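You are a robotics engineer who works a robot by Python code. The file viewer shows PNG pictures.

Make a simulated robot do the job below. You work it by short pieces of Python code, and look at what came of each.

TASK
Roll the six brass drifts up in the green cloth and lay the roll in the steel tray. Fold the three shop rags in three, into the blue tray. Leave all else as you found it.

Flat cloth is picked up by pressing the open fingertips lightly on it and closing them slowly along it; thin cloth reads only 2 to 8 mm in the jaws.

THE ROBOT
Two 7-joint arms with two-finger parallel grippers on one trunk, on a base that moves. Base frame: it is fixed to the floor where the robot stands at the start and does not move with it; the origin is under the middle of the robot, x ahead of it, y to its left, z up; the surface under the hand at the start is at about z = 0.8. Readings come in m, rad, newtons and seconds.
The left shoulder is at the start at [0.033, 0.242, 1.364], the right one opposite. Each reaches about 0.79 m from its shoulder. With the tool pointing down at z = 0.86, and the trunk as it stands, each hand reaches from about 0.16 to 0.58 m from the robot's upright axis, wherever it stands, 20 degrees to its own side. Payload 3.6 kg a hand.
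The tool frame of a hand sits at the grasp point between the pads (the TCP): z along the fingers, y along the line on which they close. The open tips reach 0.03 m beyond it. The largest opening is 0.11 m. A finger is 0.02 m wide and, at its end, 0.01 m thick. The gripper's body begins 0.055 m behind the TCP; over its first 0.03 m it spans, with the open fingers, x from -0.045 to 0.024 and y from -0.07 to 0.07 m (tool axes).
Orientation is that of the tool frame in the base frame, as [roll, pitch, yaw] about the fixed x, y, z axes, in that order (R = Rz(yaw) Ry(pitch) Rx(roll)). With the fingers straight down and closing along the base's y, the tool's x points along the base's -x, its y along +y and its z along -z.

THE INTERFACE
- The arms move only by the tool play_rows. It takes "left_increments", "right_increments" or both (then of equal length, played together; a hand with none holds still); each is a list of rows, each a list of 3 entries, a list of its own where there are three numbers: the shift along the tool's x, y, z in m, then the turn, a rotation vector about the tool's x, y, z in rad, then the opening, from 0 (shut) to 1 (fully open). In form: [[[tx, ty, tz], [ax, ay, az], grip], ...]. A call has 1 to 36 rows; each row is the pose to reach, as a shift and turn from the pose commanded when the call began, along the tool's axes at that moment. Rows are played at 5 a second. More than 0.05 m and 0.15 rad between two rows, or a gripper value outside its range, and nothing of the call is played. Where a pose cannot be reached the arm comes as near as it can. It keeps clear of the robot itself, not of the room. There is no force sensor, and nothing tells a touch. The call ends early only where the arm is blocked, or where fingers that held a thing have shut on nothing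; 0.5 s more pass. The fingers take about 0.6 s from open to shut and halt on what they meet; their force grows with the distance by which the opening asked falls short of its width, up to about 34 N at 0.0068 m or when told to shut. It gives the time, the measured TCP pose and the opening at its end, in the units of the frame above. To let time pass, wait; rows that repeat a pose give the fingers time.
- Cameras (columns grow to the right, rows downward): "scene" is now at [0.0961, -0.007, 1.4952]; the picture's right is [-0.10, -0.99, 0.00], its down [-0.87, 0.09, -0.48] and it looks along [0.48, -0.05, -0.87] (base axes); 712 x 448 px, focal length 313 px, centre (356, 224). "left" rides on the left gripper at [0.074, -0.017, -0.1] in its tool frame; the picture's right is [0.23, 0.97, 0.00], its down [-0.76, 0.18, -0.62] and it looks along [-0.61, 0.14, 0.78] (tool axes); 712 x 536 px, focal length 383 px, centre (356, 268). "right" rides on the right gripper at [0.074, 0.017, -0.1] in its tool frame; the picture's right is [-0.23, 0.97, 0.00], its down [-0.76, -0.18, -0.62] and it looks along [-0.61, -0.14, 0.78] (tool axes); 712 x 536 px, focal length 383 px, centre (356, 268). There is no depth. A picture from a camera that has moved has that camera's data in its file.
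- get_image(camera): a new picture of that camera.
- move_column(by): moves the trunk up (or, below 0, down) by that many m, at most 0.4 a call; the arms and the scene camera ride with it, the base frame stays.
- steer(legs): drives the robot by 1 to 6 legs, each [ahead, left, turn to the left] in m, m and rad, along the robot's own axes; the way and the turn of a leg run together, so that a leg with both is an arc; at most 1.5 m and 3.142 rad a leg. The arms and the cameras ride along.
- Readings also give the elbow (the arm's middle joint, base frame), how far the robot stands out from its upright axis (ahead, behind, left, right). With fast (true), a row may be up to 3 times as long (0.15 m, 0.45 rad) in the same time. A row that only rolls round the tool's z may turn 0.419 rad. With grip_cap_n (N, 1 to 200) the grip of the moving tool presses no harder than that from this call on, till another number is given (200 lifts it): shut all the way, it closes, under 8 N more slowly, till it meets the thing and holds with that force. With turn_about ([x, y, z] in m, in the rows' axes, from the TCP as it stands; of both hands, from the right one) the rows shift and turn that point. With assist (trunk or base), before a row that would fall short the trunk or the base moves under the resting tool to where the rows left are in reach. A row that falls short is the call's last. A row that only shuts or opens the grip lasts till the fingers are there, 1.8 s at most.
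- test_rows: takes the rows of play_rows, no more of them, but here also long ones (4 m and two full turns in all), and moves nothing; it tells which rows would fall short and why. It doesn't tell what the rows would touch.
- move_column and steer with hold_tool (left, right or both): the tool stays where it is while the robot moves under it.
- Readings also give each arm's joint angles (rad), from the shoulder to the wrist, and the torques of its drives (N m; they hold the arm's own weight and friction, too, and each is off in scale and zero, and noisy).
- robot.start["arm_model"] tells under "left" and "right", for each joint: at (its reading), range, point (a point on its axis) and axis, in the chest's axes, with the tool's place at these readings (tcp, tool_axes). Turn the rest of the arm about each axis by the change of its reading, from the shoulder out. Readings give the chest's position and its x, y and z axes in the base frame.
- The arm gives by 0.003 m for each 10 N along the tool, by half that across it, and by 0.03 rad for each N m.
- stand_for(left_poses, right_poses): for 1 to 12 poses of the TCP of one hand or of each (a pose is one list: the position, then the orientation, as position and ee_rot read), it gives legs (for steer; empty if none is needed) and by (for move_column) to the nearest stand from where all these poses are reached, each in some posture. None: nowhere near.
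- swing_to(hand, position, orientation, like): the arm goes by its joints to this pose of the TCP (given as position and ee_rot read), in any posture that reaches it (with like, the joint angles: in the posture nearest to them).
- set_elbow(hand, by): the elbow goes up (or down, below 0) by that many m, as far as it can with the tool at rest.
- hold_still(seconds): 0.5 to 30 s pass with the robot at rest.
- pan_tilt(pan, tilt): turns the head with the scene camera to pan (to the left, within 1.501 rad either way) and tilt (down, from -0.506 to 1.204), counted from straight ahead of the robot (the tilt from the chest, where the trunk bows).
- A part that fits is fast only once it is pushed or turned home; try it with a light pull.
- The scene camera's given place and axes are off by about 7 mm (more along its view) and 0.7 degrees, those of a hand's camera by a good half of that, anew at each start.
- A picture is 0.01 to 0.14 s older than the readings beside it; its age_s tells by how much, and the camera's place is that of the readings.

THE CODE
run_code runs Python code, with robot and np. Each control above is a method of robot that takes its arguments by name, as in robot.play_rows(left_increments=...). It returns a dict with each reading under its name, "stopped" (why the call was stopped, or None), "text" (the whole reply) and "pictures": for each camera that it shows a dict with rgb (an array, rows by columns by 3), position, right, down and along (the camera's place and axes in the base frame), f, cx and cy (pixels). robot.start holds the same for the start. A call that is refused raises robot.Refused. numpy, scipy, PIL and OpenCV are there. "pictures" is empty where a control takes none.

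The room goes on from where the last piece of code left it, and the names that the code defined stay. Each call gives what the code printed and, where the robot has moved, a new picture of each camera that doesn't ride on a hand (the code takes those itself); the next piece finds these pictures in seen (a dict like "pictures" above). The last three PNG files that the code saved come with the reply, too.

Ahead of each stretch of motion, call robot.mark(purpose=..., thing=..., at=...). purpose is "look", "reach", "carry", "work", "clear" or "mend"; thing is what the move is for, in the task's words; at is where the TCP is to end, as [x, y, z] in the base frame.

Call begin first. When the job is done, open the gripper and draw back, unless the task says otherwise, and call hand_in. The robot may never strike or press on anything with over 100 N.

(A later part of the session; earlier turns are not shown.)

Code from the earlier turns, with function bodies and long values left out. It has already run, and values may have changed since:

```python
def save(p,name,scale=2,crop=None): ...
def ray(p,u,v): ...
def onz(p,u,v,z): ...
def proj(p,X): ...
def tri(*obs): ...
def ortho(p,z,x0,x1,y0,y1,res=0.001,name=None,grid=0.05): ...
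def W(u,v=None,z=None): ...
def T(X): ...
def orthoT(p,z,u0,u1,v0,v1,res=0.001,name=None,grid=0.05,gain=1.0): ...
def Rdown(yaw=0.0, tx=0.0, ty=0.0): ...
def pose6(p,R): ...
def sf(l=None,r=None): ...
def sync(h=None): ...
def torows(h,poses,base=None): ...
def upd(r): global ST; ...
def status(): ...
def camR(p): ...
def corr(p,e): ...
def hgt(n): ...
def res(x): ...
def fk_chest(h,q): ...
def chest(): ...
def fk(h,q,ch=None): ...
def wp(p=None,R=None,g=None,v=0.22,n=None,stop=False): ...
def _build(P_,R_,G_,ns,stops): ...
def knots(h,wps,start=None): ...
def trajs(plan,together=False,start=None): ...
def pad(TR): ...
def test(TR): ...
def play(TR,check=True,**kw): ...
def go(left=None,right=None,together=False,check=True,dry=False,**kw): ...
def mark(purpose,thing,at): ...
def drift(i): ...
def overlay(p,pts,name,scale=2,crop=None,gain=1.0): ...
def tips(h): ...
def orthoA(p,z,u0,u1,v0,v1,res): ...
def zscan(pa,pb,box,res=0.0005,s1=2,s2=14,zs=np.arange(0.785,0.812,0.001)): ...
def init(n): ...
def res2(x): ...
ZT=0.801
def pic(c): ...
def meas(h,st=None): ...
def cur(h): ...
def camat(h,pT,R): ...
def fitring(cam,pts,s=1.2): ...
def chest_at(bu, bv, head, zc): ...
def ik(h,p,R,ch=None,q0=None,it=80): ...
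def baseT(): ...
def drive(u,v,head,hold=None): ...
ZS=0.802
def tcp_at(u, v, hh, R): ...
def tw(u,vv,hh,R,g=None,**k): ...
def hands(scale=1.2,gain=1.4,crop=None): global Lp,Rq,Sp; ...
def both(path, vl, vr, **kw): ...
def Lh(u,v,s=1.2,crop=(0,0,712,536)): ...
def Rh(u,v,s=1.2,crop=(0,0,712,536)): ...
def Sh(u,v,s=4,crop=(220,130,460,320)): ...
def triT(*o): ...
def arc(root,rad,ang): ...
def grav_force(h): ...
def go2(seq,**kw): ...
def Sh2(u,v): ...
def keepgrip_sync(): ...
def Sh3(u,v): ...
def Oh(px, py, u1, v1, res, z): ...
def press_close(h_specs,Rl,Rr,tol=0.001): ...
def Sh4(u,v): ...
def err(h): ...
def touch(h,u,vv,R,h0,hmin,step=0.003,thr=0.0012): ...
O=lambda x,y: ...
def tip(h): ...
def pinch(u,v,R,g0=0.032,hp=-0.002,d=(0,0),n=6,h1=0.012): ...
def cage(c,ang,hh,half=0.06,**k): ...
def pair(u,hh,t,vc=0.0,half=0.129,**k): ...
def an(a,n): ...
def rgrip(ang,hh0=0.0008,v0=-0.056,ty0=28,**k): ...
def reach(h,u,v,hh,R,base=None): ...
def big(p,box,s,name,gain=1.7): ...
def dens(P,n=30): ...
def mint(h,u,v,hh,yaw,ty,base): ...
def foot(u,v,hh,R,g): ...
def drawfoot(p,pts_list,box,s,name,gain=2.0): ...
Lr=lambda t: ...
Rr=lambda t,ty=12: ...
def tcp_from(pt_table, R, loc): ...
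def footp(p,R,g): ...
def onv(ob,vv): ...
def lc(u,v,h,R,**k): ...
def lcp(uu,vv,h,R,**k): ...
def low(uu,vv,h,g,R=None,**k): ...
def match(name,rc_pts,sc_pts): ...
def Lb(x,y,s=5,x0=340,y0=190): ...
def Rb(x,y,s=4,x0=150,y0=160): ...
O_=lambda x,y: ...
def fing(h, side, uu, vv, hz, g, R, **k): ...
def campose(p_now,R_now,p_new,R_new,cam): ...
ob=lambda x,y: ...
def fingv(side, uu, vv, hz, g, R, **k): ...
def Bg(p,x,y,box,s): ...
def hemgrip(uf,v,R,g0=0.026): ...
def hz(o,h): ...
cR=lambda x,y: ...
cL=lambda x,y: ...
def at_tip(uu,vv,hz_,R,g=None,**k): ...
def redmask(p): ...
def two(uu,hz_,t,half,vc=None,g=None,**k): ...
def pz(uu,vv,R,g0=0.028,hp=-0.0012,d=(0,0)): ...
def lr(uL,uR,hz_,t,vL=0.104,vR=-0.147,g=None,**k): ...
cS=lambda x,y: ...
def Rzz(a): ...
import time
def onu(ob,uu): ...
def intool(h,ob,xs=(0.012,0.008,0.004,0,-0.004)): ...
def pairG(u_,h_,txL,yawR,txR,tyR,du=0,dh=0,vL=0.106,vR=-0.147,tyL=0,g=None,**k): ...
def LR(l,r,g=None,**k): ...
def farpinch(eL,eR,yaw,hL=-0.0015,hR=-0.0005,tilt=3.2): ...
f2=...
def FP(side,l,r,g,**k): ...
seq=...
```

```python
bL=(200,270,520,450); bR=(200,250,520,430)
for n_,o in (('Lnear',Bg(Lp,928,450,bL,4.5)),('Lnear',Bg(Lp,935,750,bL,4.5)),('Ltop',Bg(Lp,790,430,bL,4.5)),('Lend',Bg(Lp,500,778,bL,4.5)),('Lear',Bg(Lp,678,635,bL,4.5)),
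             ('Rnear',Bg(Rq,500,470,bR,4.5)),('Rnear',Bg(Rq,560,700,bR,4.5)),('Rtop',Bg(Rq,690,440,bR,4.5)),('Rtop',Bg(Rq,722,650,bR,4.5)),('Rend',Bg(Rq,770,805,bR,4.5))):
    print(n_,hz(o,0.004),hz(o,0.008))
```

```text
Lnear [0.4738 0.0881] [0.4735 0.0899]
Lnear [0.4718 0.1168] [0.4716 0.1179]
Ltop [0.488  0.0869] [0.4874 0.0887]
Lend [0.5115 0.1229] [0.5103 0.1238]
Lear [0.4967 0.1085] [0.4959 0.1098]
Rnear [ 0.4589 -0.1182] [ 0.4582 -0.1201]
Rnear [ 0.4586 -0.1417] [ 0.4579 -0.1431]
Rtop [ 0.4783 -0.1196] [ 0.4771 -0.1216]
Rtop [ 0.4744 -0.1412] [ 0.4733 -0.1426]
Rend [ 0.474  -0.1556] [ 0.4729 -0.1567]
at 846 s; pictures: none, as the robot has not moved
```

```python
aL=(-94.5,-7,0); aR=(85.5,-8.5,0)
seq=[FP(1,(0.506,0.083,0.012,*aL),(0.494,-0.121,0.015,*aR),0.04,n=3),
     FP(1,(0.506,0.083,0.0024,*aL),(0.494,-0.121,0.0056,*aR),0.04,n=3,stop=True),
     FP(1,(0.488,0.0845,0.0012,*aL),(0.476,-0.1195,0.0042,*aR),0.004,n=7),
     FP(1,(0.486,0.0845,0.0017,*aL),(0.474,-0.1195,0.0045,*aR),0.0,n=2,stop=True)]
mark('reach','folded grey rag',(0.482,0.084,ZS+0.031))
go2(seq)
hands(); status()
big(Lp,(230,270,490,430),5,'a.png',1.6)
big(Rq,(230,260,490,420),5,'b.png',2.0)
```

```text
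left T [0.4822 0.0855 0.8335] open 0.0027 err [-0.1  1.   0.1] ang 0.007 q [0.775, 0.63, -1.213, 2.112, 1.408, -2.058, 0.33]
right T [ 0.4691 -0.1189  0.8366] open 0.0043 err [-0.4  0.6  0.4] ang 0.006 q [0.948, 0.499, -1.447, 2.073, 1.4, -2.019, 0.656]
base T [ 0.123 -0.042] head -0.8 chest [ 0.166 -0.04   1.213] t 865.5
at 866 s; pictures: scene, h.png, a.png, b.png
```

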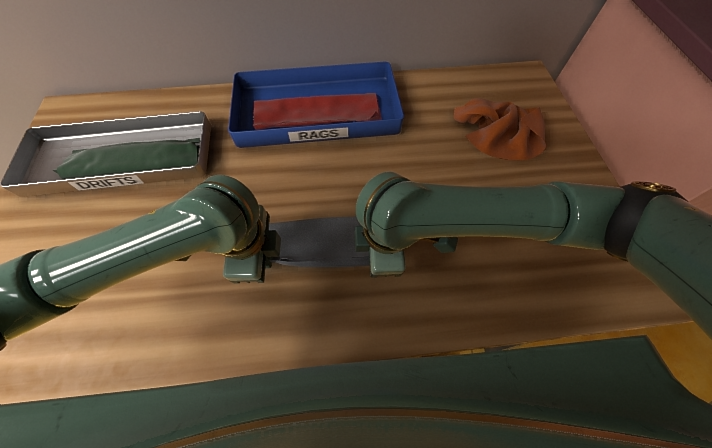

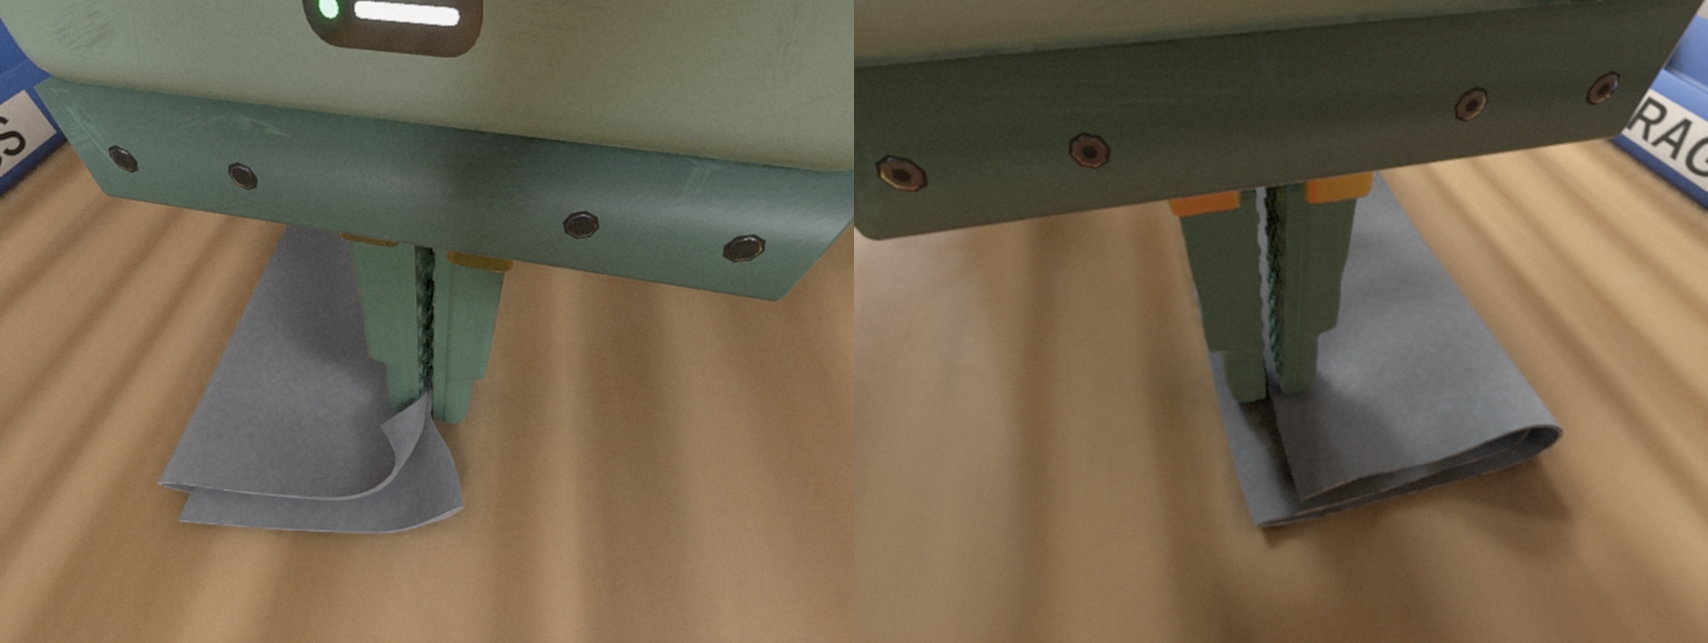

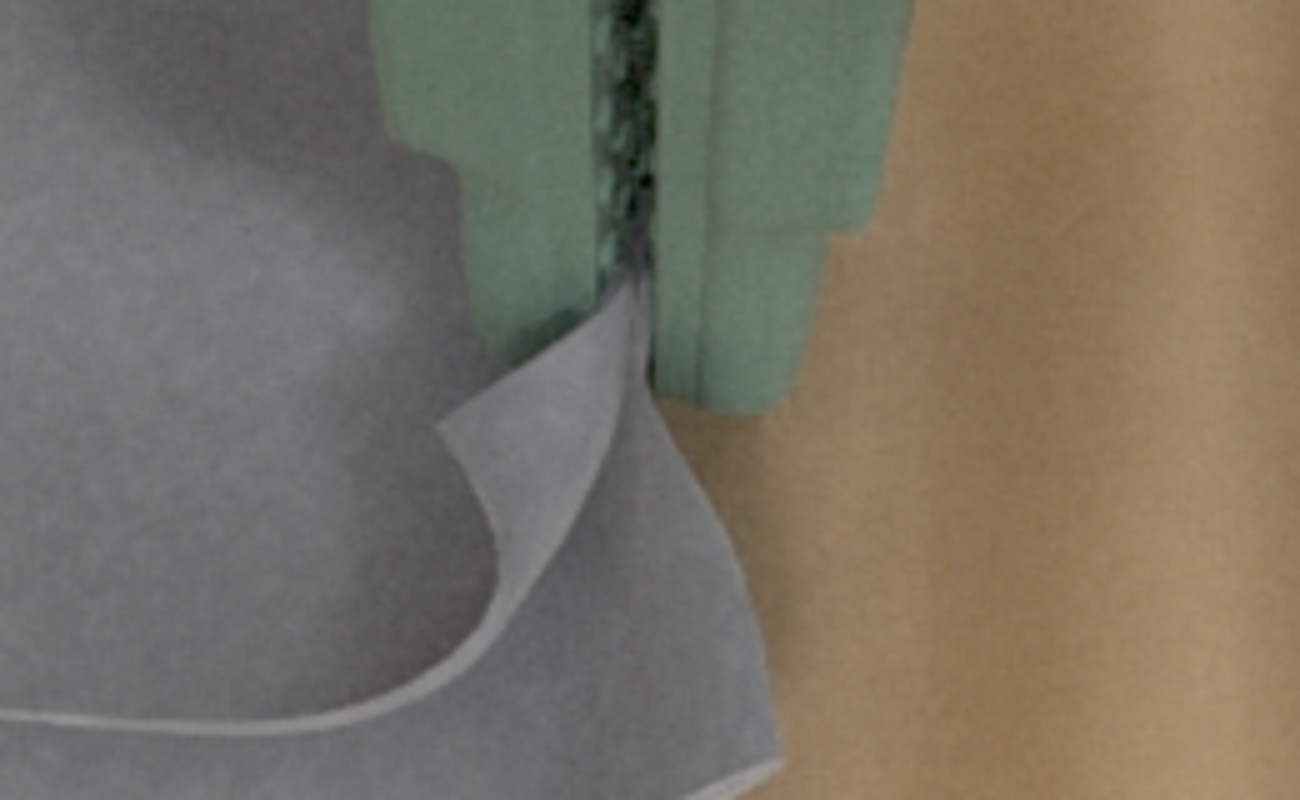

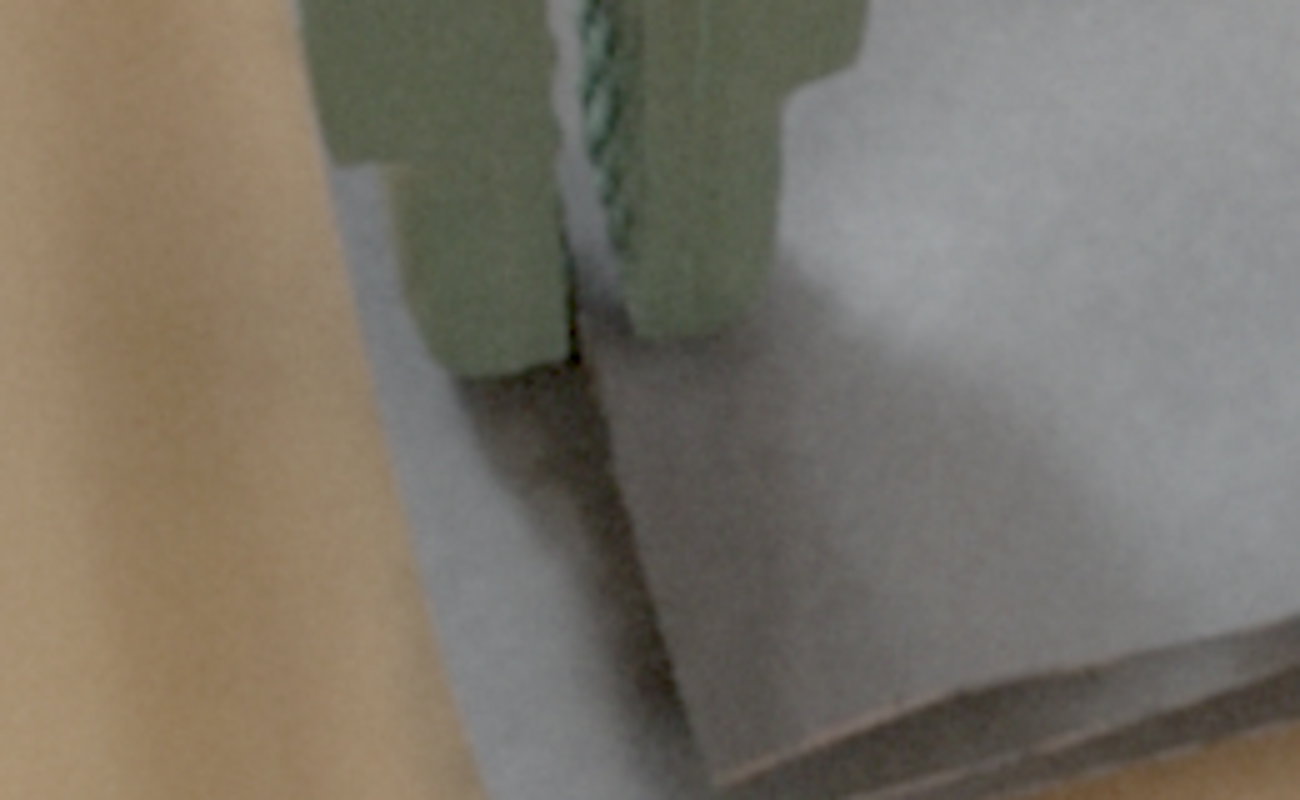

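```python
bR=(230,260,490,420)
for o in (Bg(Rq,350,290,bR,5),Bg(Rq,420,560,bR,5),Bg(Rq,620,480,bR,5)): print(hz(o,0.003))
un=hz(Bg(Rq,385,420,bR,5),0.003)[0]; print(un)
Ra=Rdown(85.5,-7,0)
u0=un-0.007
Rw=[fing('right',-1,0.470,-0.119,0.011,0.012,Ra,n=2),
    fing('right',-1,u0,-0.119,0.012,0.044,Ra,n=3),
    fing('right',-1,u0,-0.119,-0.0010,0.044,Ra,n=3,stop=True),
    fing('right',-1,u0+0.019,-0.1205,-0.0008,0.017,Ra,n=6),
    fing('right',-1,u0+0.026,-0.121,0.0012,0.004,Ra,n=3),
    fing('right',-1,u0+0.027,-0.121,0.0025,0.0,Ra,n=2,stop=True)]
mark('mend','folded grey rag',(u0+0.024,-0.121,ZS+0.032))
go(right=Rw)
hands(); status()
big(Rq,(230,260,490,440),5,'b.png',2.0)
```

```text
[ 0.4575 -0.1174]
[ 0.4576 -0.1397]
[ 0.4729 -0.1371]
0.4577
left T [0.4823 0.0854 0.8334] open 0.0027 err [-0.   0.9 -0. ] ang 0.007 q [0.775, 0.63, -1.213, 2.112, 1.408, -2.058, 0.33]
right T [ 0.4748 -0.1203  0.8346] open 0.002 err [0.7 0.7 0.3] ang 0.008 q [0.956, 0.499, -1.435, 2.04, 1.435, -1.998, 0.614]
base T [ 0.123 -0.042] head -0.8 chest [ 0.166 -0.04   1.213] t 879.8
at 880 s; pictures: scene, h.png, b.png
```

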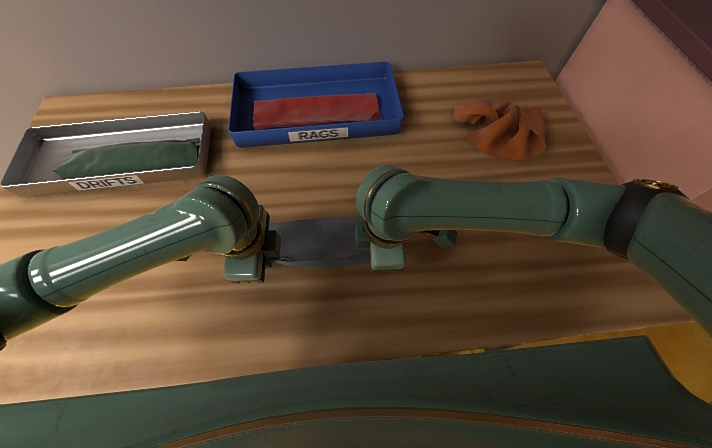

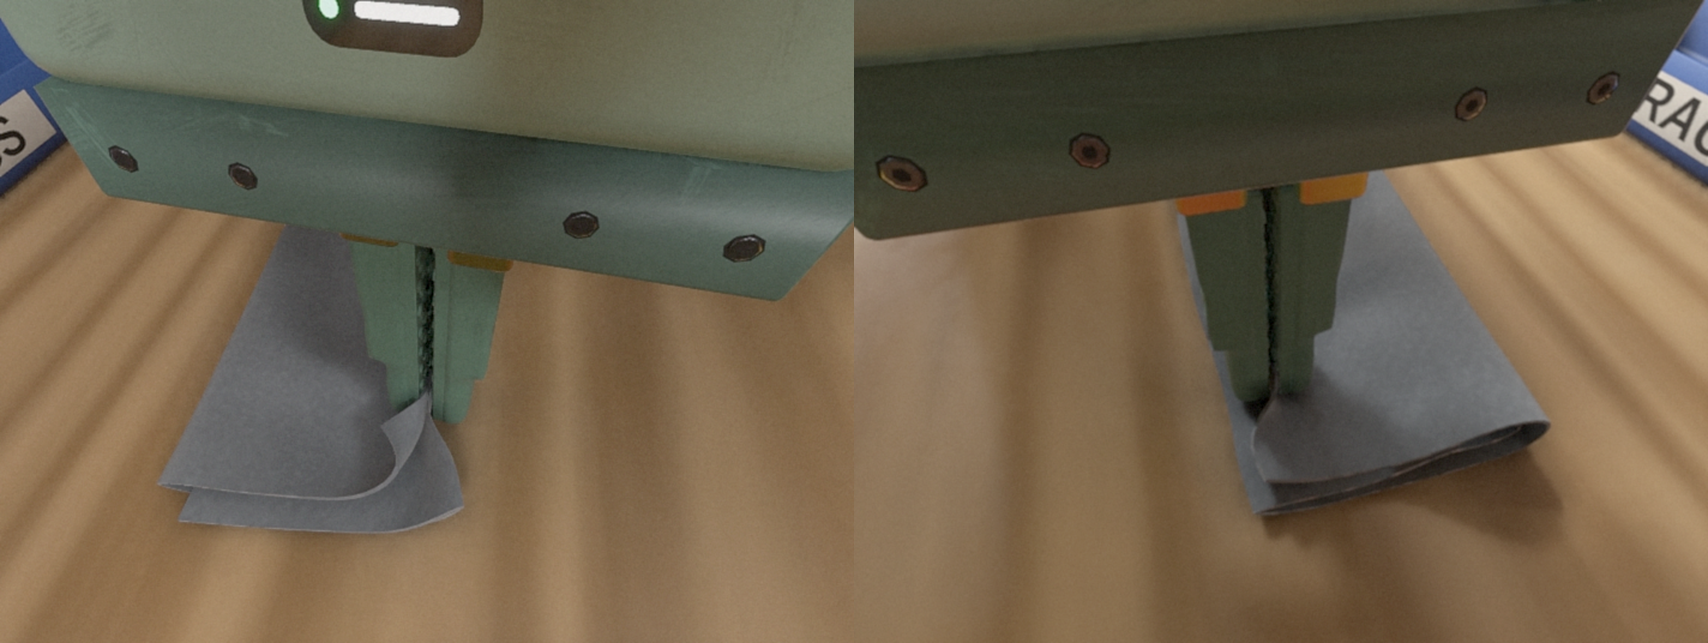

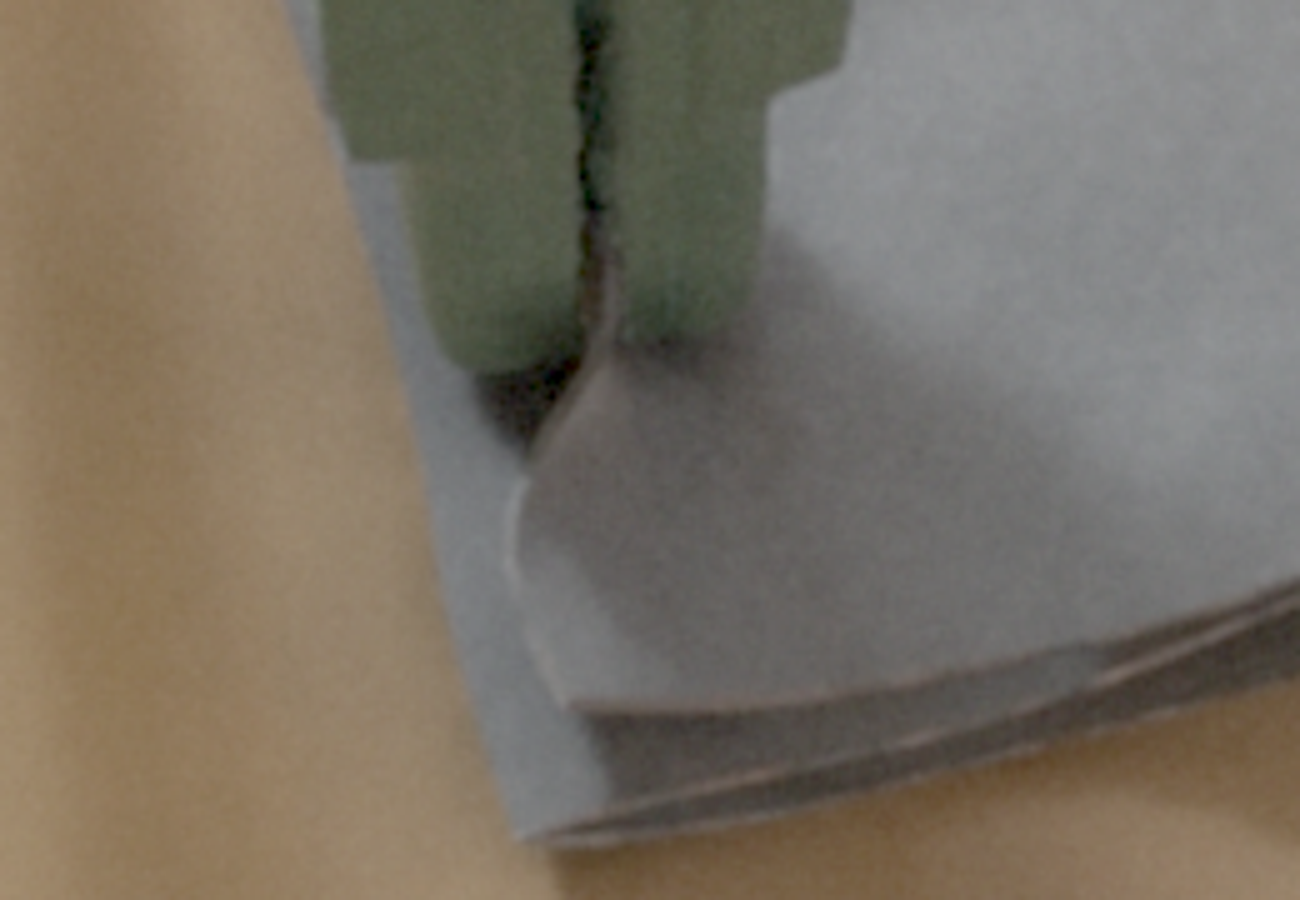

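```python
bR=(230,260,490,440)
un=hz(Bg(Rq,400,380,bR,5),0.003)[0]; print(un)
Ra=Rdown(85.5,-6,0)
u0=un-0.008
Rw=[fing('right',-1,0.472,-0.120,0.010,0.014,Ra,n=2),
    fing('right',-1,u0,-0.119,0.012,0.044,Ra,n=3),
    fing('right',-1,u0,-0.119,-0.003,0.044,Ra,n=3,stop=True)]
mark('mend','folded grey rag',(u0+0.024,-0.121,ZS+0.03))
go(right=Rw)
hands(); status()
big(Rq,(200,260,490,440),5,'b.png',2.0)
```

```text
0.4633
left T [0.4821 0.0855 0.8337] open 0.0027 err [-0.2  1.   0.3] ang 0.006 q [0.775, 0.63, -1.213, 2.112, 1.408, -2.058, 0.33]
right T [ 0.4742 -0.1199  0.8341] open 0.0441 err [0.2 0.8 3. ] ang 0.006 q [0.958, 0.497, -1.433, 2.03, 1.45, -1.991, 0.604]
base T [ 0.123 -0.042] head -0.8 chest [ 0.166 -0.04   1.213] t 881.7
at 882 s; pictures: scene, h.png, b.png
```

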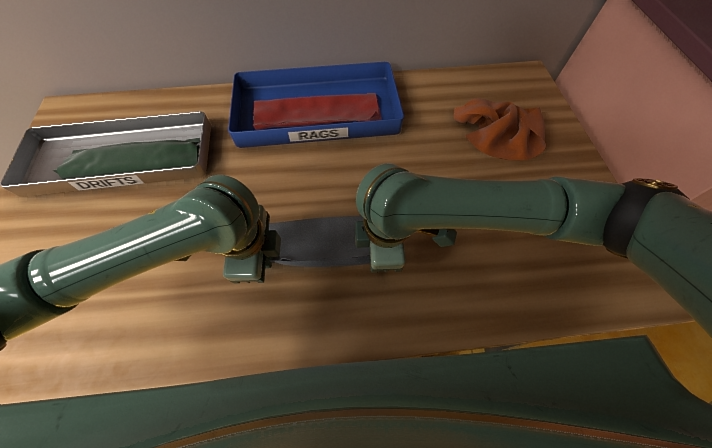

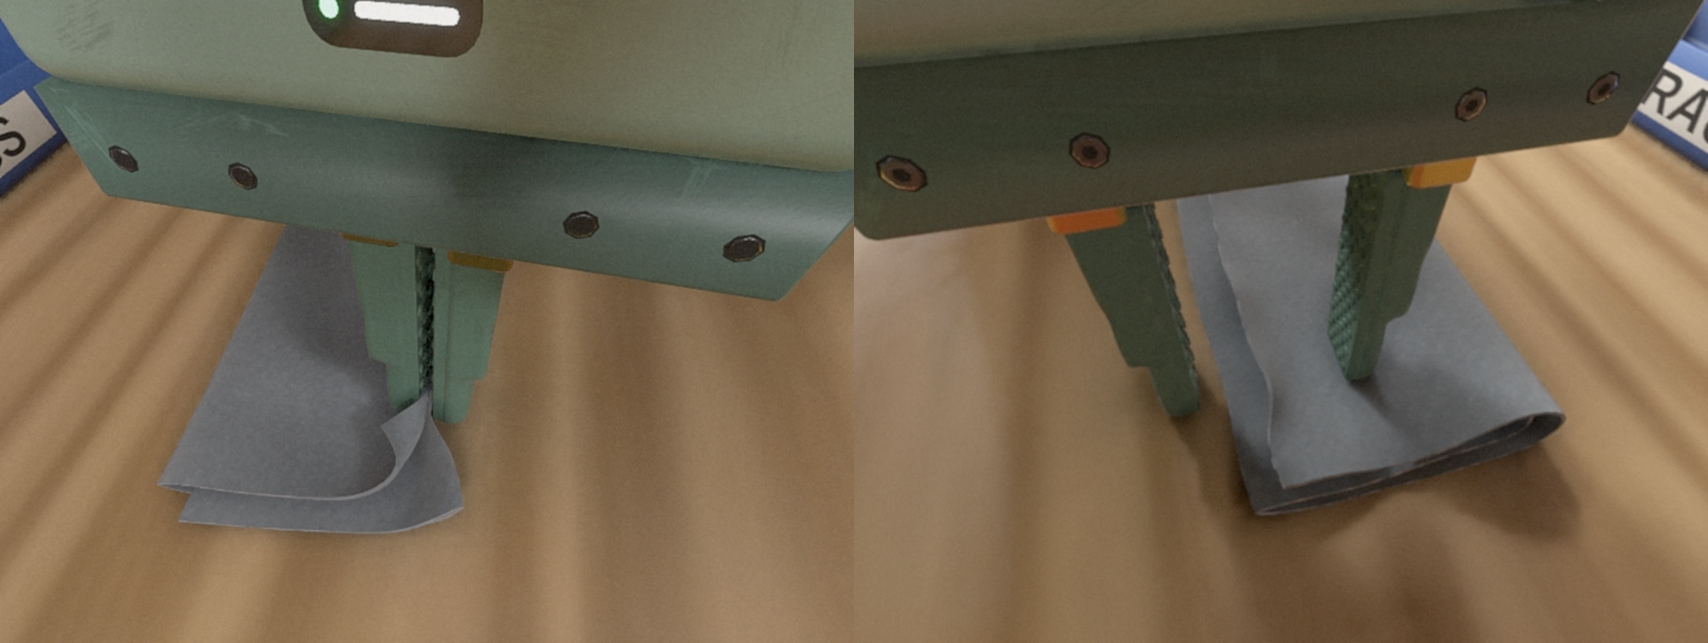

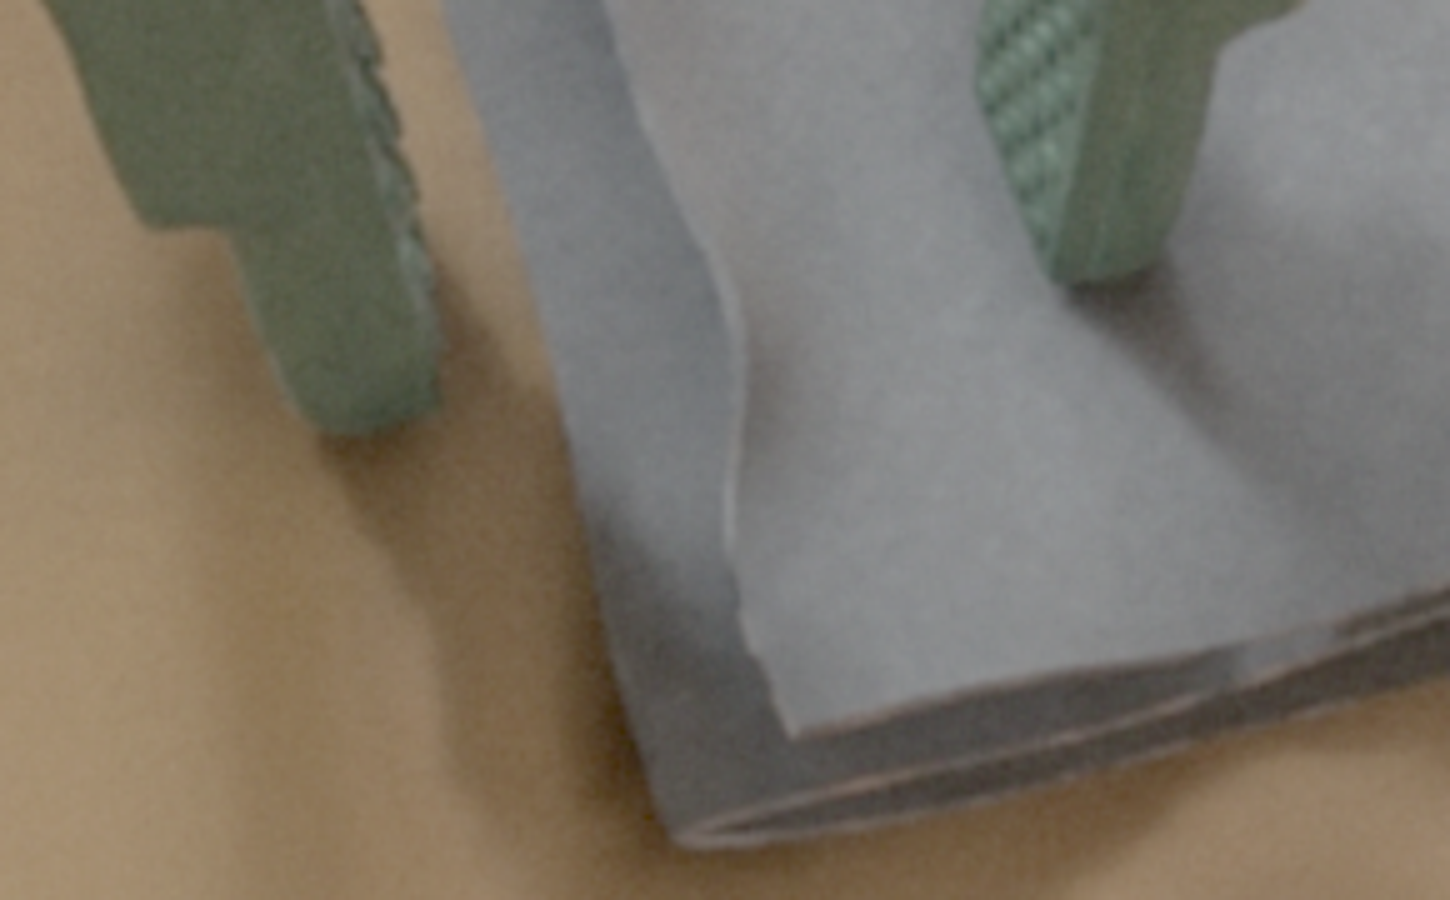

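```python
def lean(g,d=0.0028): return Rdown(85.5,-np.degrees(np.arcsin(d/g)),0)
Rw=[fing('right',-1,0.4555,-0.119,-0.0022,0.043,lean(0.043),n=2),
    fing('right',-1,0.465,-0.120,-0.002,0.030,lean(0.030),n=3),
    fing('right',-1,0.473,-0.1205,-0.0017,0.020,lean(0.020),n=3),
    fing('right',-1,0.480,-0.121,-0.0008,0.010,lean(0.016),n=2),
    fing('right',-1,0.485,-0.121,0.002,0.0,lean(0.018),n=3,stop=True)]
go(right=Rw)
hands(); status()
big(Rq,(200,260,490,440),5,'b.png',2.0)
```

```text
left T [0.4823 0.0854 0.8336] open 0.0027 err [-0.   0.9  0.2] ang 0.007 q [0.777, 0.63, -1.211, 2.115, 1.412, -2.061, 0.333]
right T [ 0.4809 -0.1213  0.8343] open 0.0051 err [ 0.6 -0.3  0.7] ang 0.002 q [0.941, 0.503, -1.421, 2.046, 1.386, -1.997, 0.606]
base T [ 0.123 -0.042] head -0.8 chest [ 0.167 -0.04   1.213] t 884.6
at 885 s; pictures: scene, h.png, b.png
```

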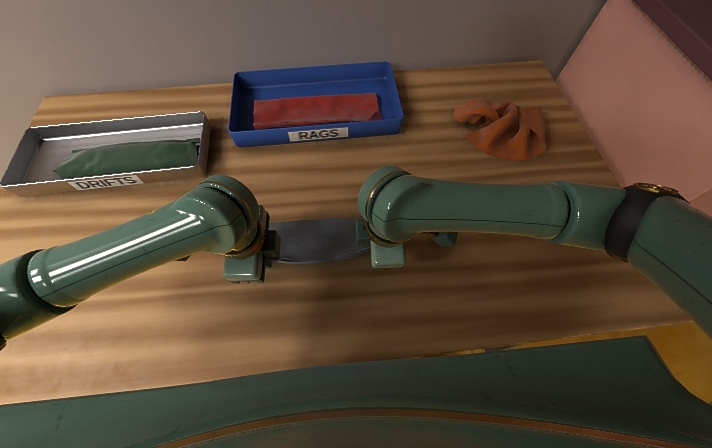

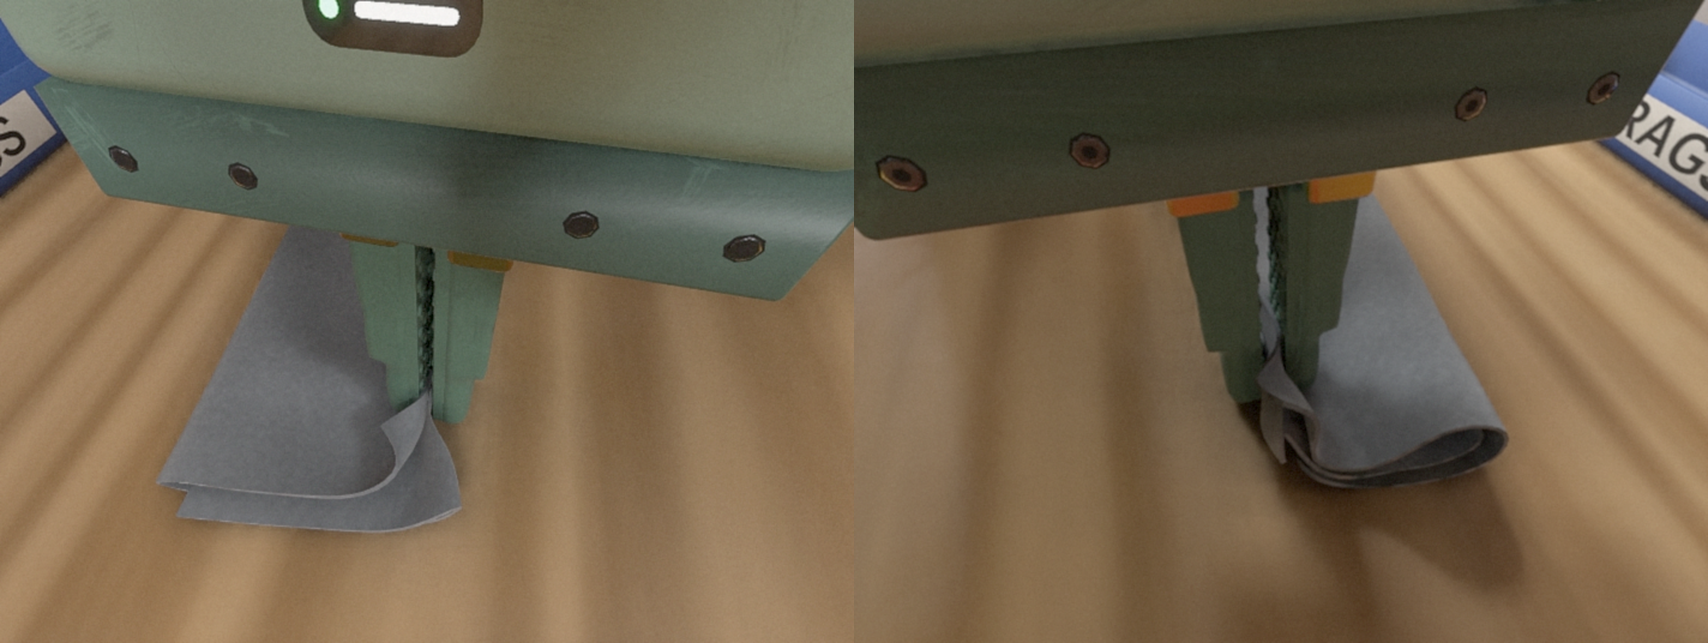

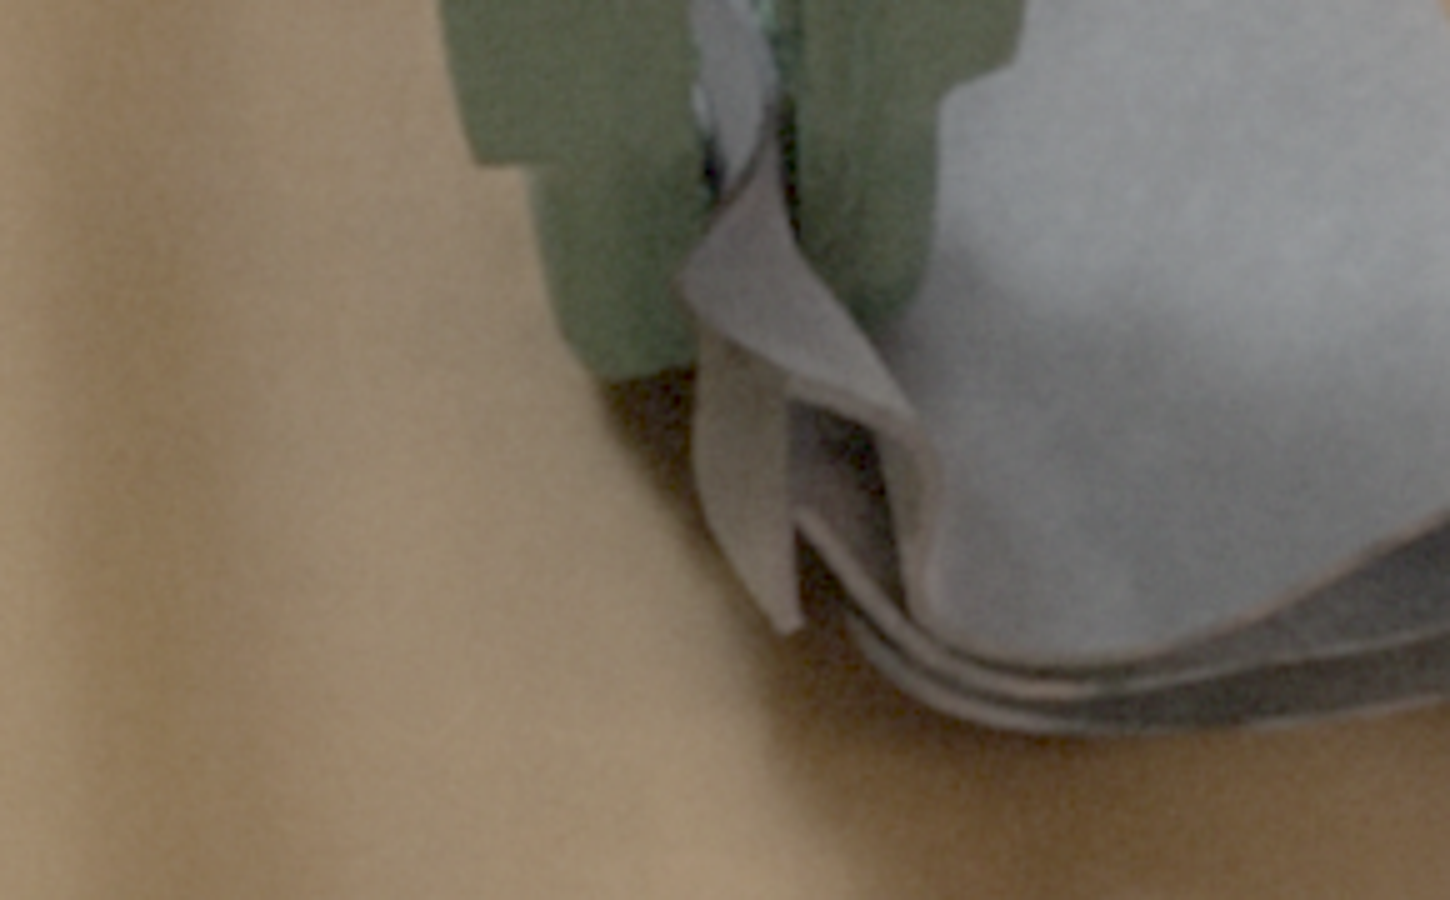

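```python
print('Lfar',hz(Lh(160,483),0.005),'Rfar',hz(Rh(1508,437),0.009))
def CP(u_,h_,tx,du=0.008,vL=0.075,vR=-0.131,yaw=0,g=None,**k):
    return LR((u_,vL,h_,-90+yaw,tx,0),(u_+du,vR,h_,90+yaw,tx,0),g,**k)
seq=[CP(0.505,0.055,-9,0.002,0.083,-0.123,-4,v=0.12),CP(0.58,0.14,-13,0.004,0.080,-0.126,-2,v=0.18),CP(0.75,0.168,-30,0.006,v=0.2),CP(0.862,0.122,-43,0.008,v=0.14,stop=True)]
mark('carry','folded grey rag',(0.842,0.075,ZS+0.144))
go2(seq)
time.sleep(0.8)
hands(); status()
overlay(Sp,[],'s.png',5,crop=(200,20,440,170),gain=1.5)
```

```text
Lfar [0.5653 0.1261] Rfar [ 0.5483 -0.162 ]
left T [0.8415 0.0755 0.9467] open 0.0027 err [-0.1  0.5  0.8] ang 0.005 q [1.211, 0.216, -1.035, 1.042, 0.801, -1.276, -0.424]
right T [ 0.8505 -0.1306  0.9467] open 0.0047 err [0.9 0.4 0.8] ang 0.004 q [1.309, 0.103, -1.182, 0.845, 0.859, -1.164, -0.433]
base T [ 0.123 -0.042] head -0.8 chest [ 0.167 -0.04   1.213] t 888.5
at 889 s; pictures: scene, h.png, s.png
```

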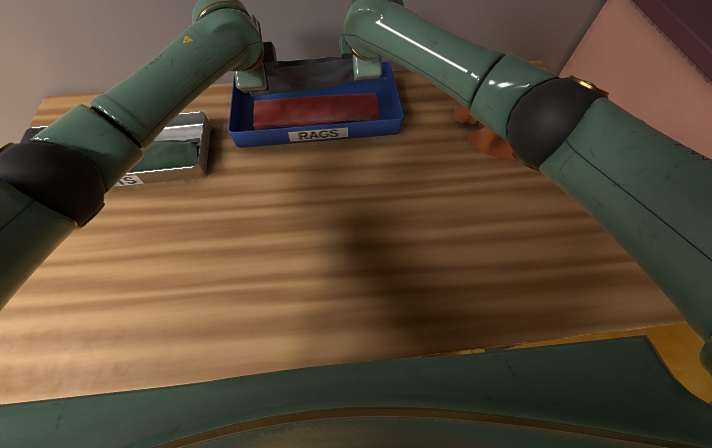

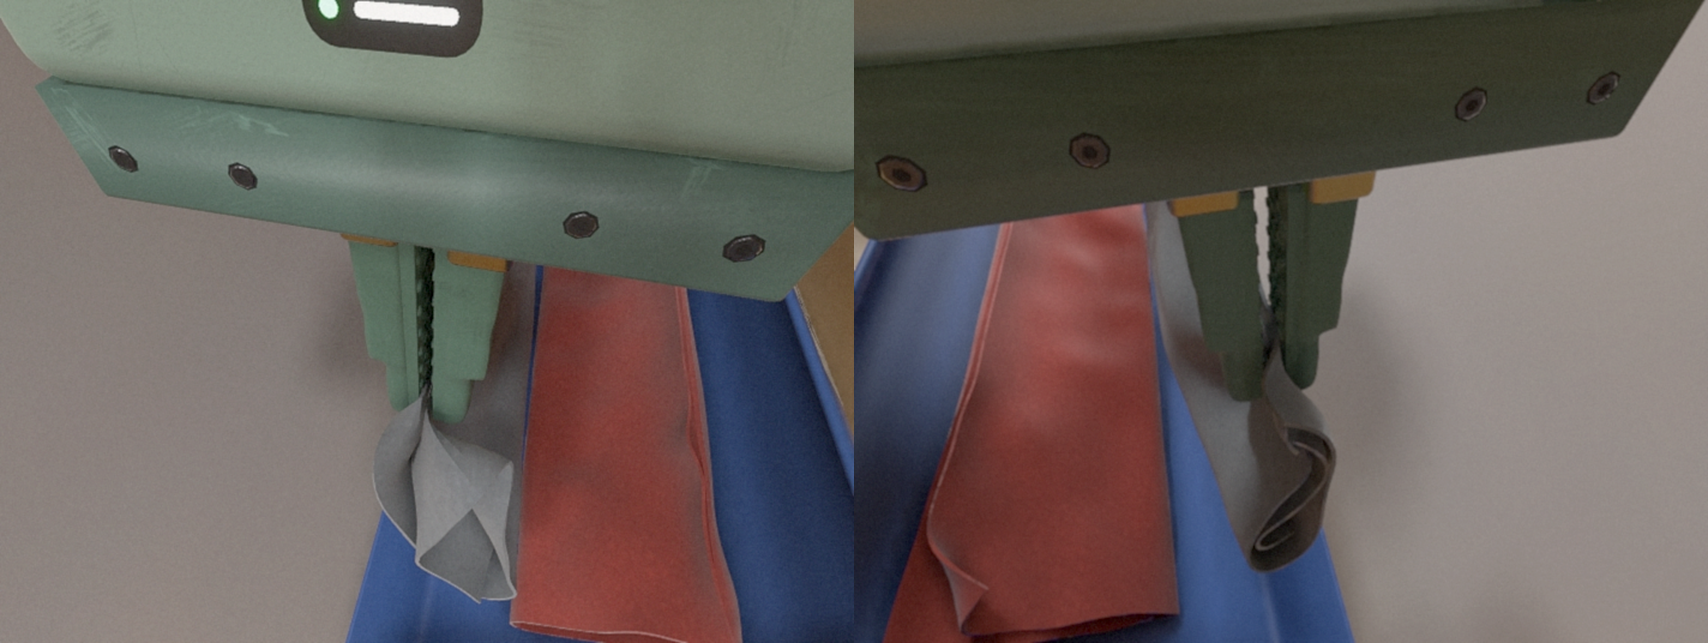

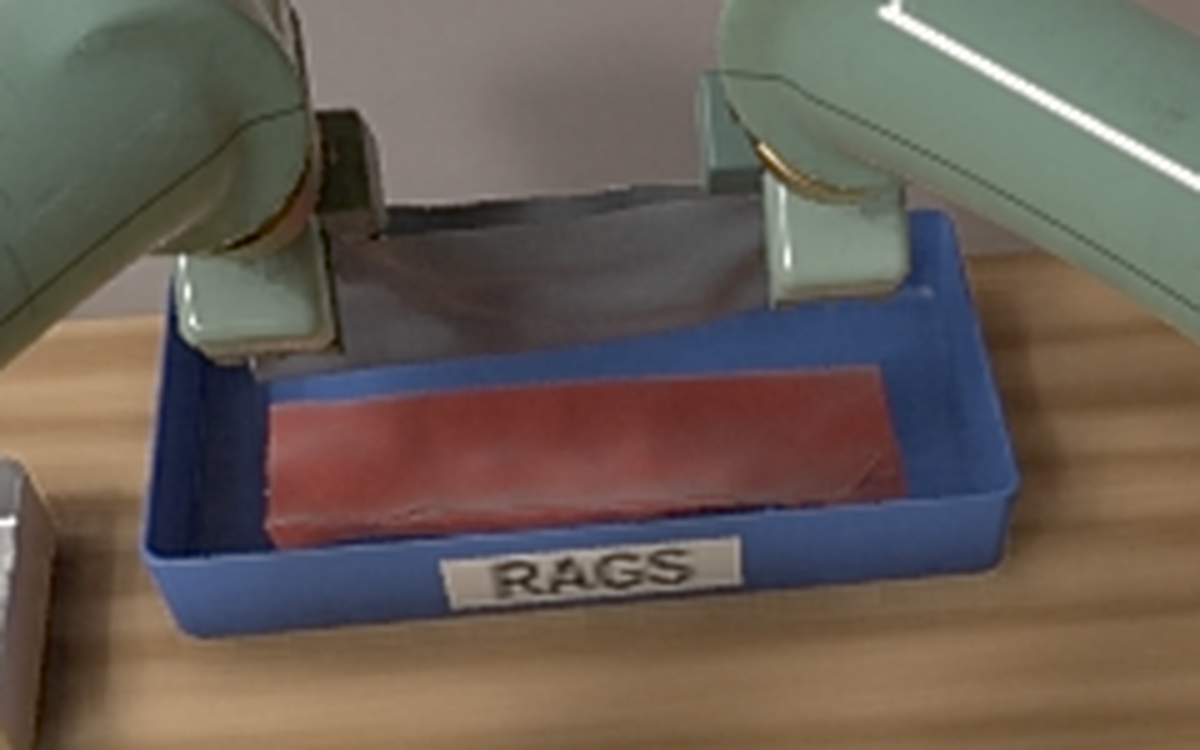

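```python
print('Lbot',triT(Lh(515,597),(Sp,200+256/5,20+380/5)))
print('Lbot on v',[onv(Lh(515,597),vv) for vv in (0.11,0.118)],[onv(Lh(478,601),vv) for vv in (0.118,0.125)])
print('Rbot on v',[onv(Rh(1265,570),vv) for vv in (-0.168,-0.175)])
print('red',hz(Lh(512,624),0.012),hz(Lh(740,640),0.008),hz(Rh(1178,613),0.012),hz(Rh(905,620),0.008))
big(Lp,(280,300,480,536),5,'a.png',1.6)
```

```text
Lbot (array([0.8751, 0.1185, 0.0502]), [1.4, 0.3])
Lbot on v [array([0.9059, 0.11  , 0.0064]), array([0.8778, 0.118 , 0.0455])] [array([0.9074, 0.118 , 0.0305]), array([0.8766, 0.125 , 0.0678])]
Rbot on v [array([ 0.9289, -0.168 ,  0.0439]), array([ 0.902 , -0.175 ,  0.0724])]
red [0.902  0.1217] [0.8146 0.1157] [ 0.9051 -0.1743] [ 0.8106 -0.1661]
at 889 s; pictures: a.png
```

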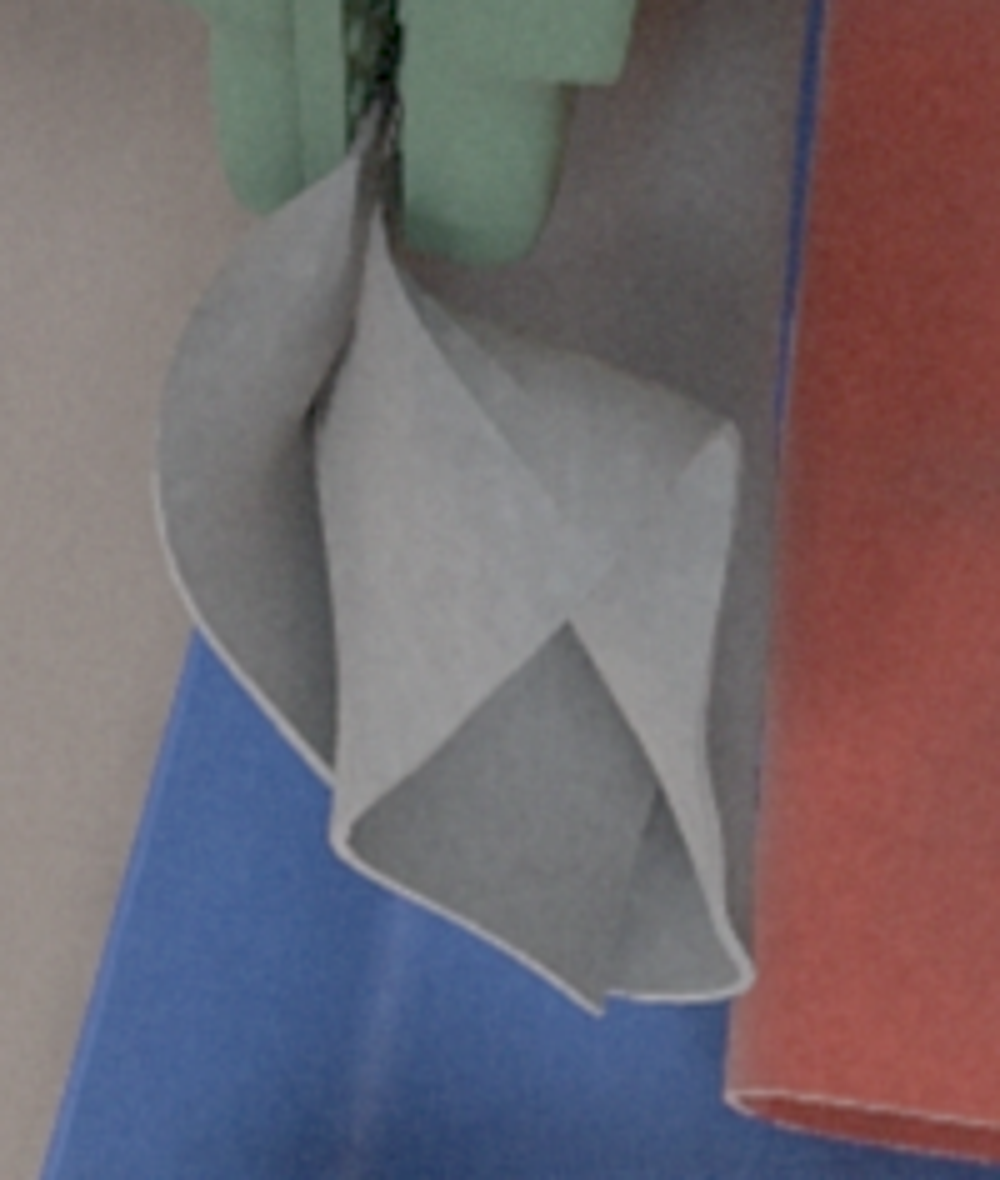

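```python
def C2(l,r,g=None,**k): return LR((l[0],0.076,l[1],-90,l[2],0),(r[0],-0.132,r[1],90,r[2],0),g,**k)
seq=[C2((0.886,0.096,-47),(0.876,0.092,-45),v=0.08),
     C2((0.868,0.072,-42),(0.868,0.068,-42),v=0.08),
     C2((0.843,0.046,-35),(0.852,0.045,-36),v=0.08),
     C2((0.826,0.028,-29),(0.840,0.028,-31),v=0.06,stop=True)]
mark('carry','folded grey rag',(0.811,0.076,ZS+0.054))
go2(seq)
hands(); status()
big(Lp,(200,270,520,536),4,'a.png',1.6)
big(Rq,(200,260,520,536),4,'b.png',2.0)
```

```text
left T [0.8117 0.0771 0.8568] open 0.0027 err [0.2 1.1 0.6] ang 0.004 q [1.152, 0.133, -1.025, 0.82, 0.927, -1.278, -0.559]
right T [ 0.8248 -0.1315  0.8556] open 0.0047 err [ 0.3  0.5 -0.1] ang 0.005 q [1.251, -0.035, -1.152, 0.511, 0.96, -1.08, -0.651]
base T [ 0.123 -0.042] head -0.8 chest [ 0.167 -0.04   1.213] t 892.1
at 892 s; pictures: scene, h.png, a.png, b.png
```

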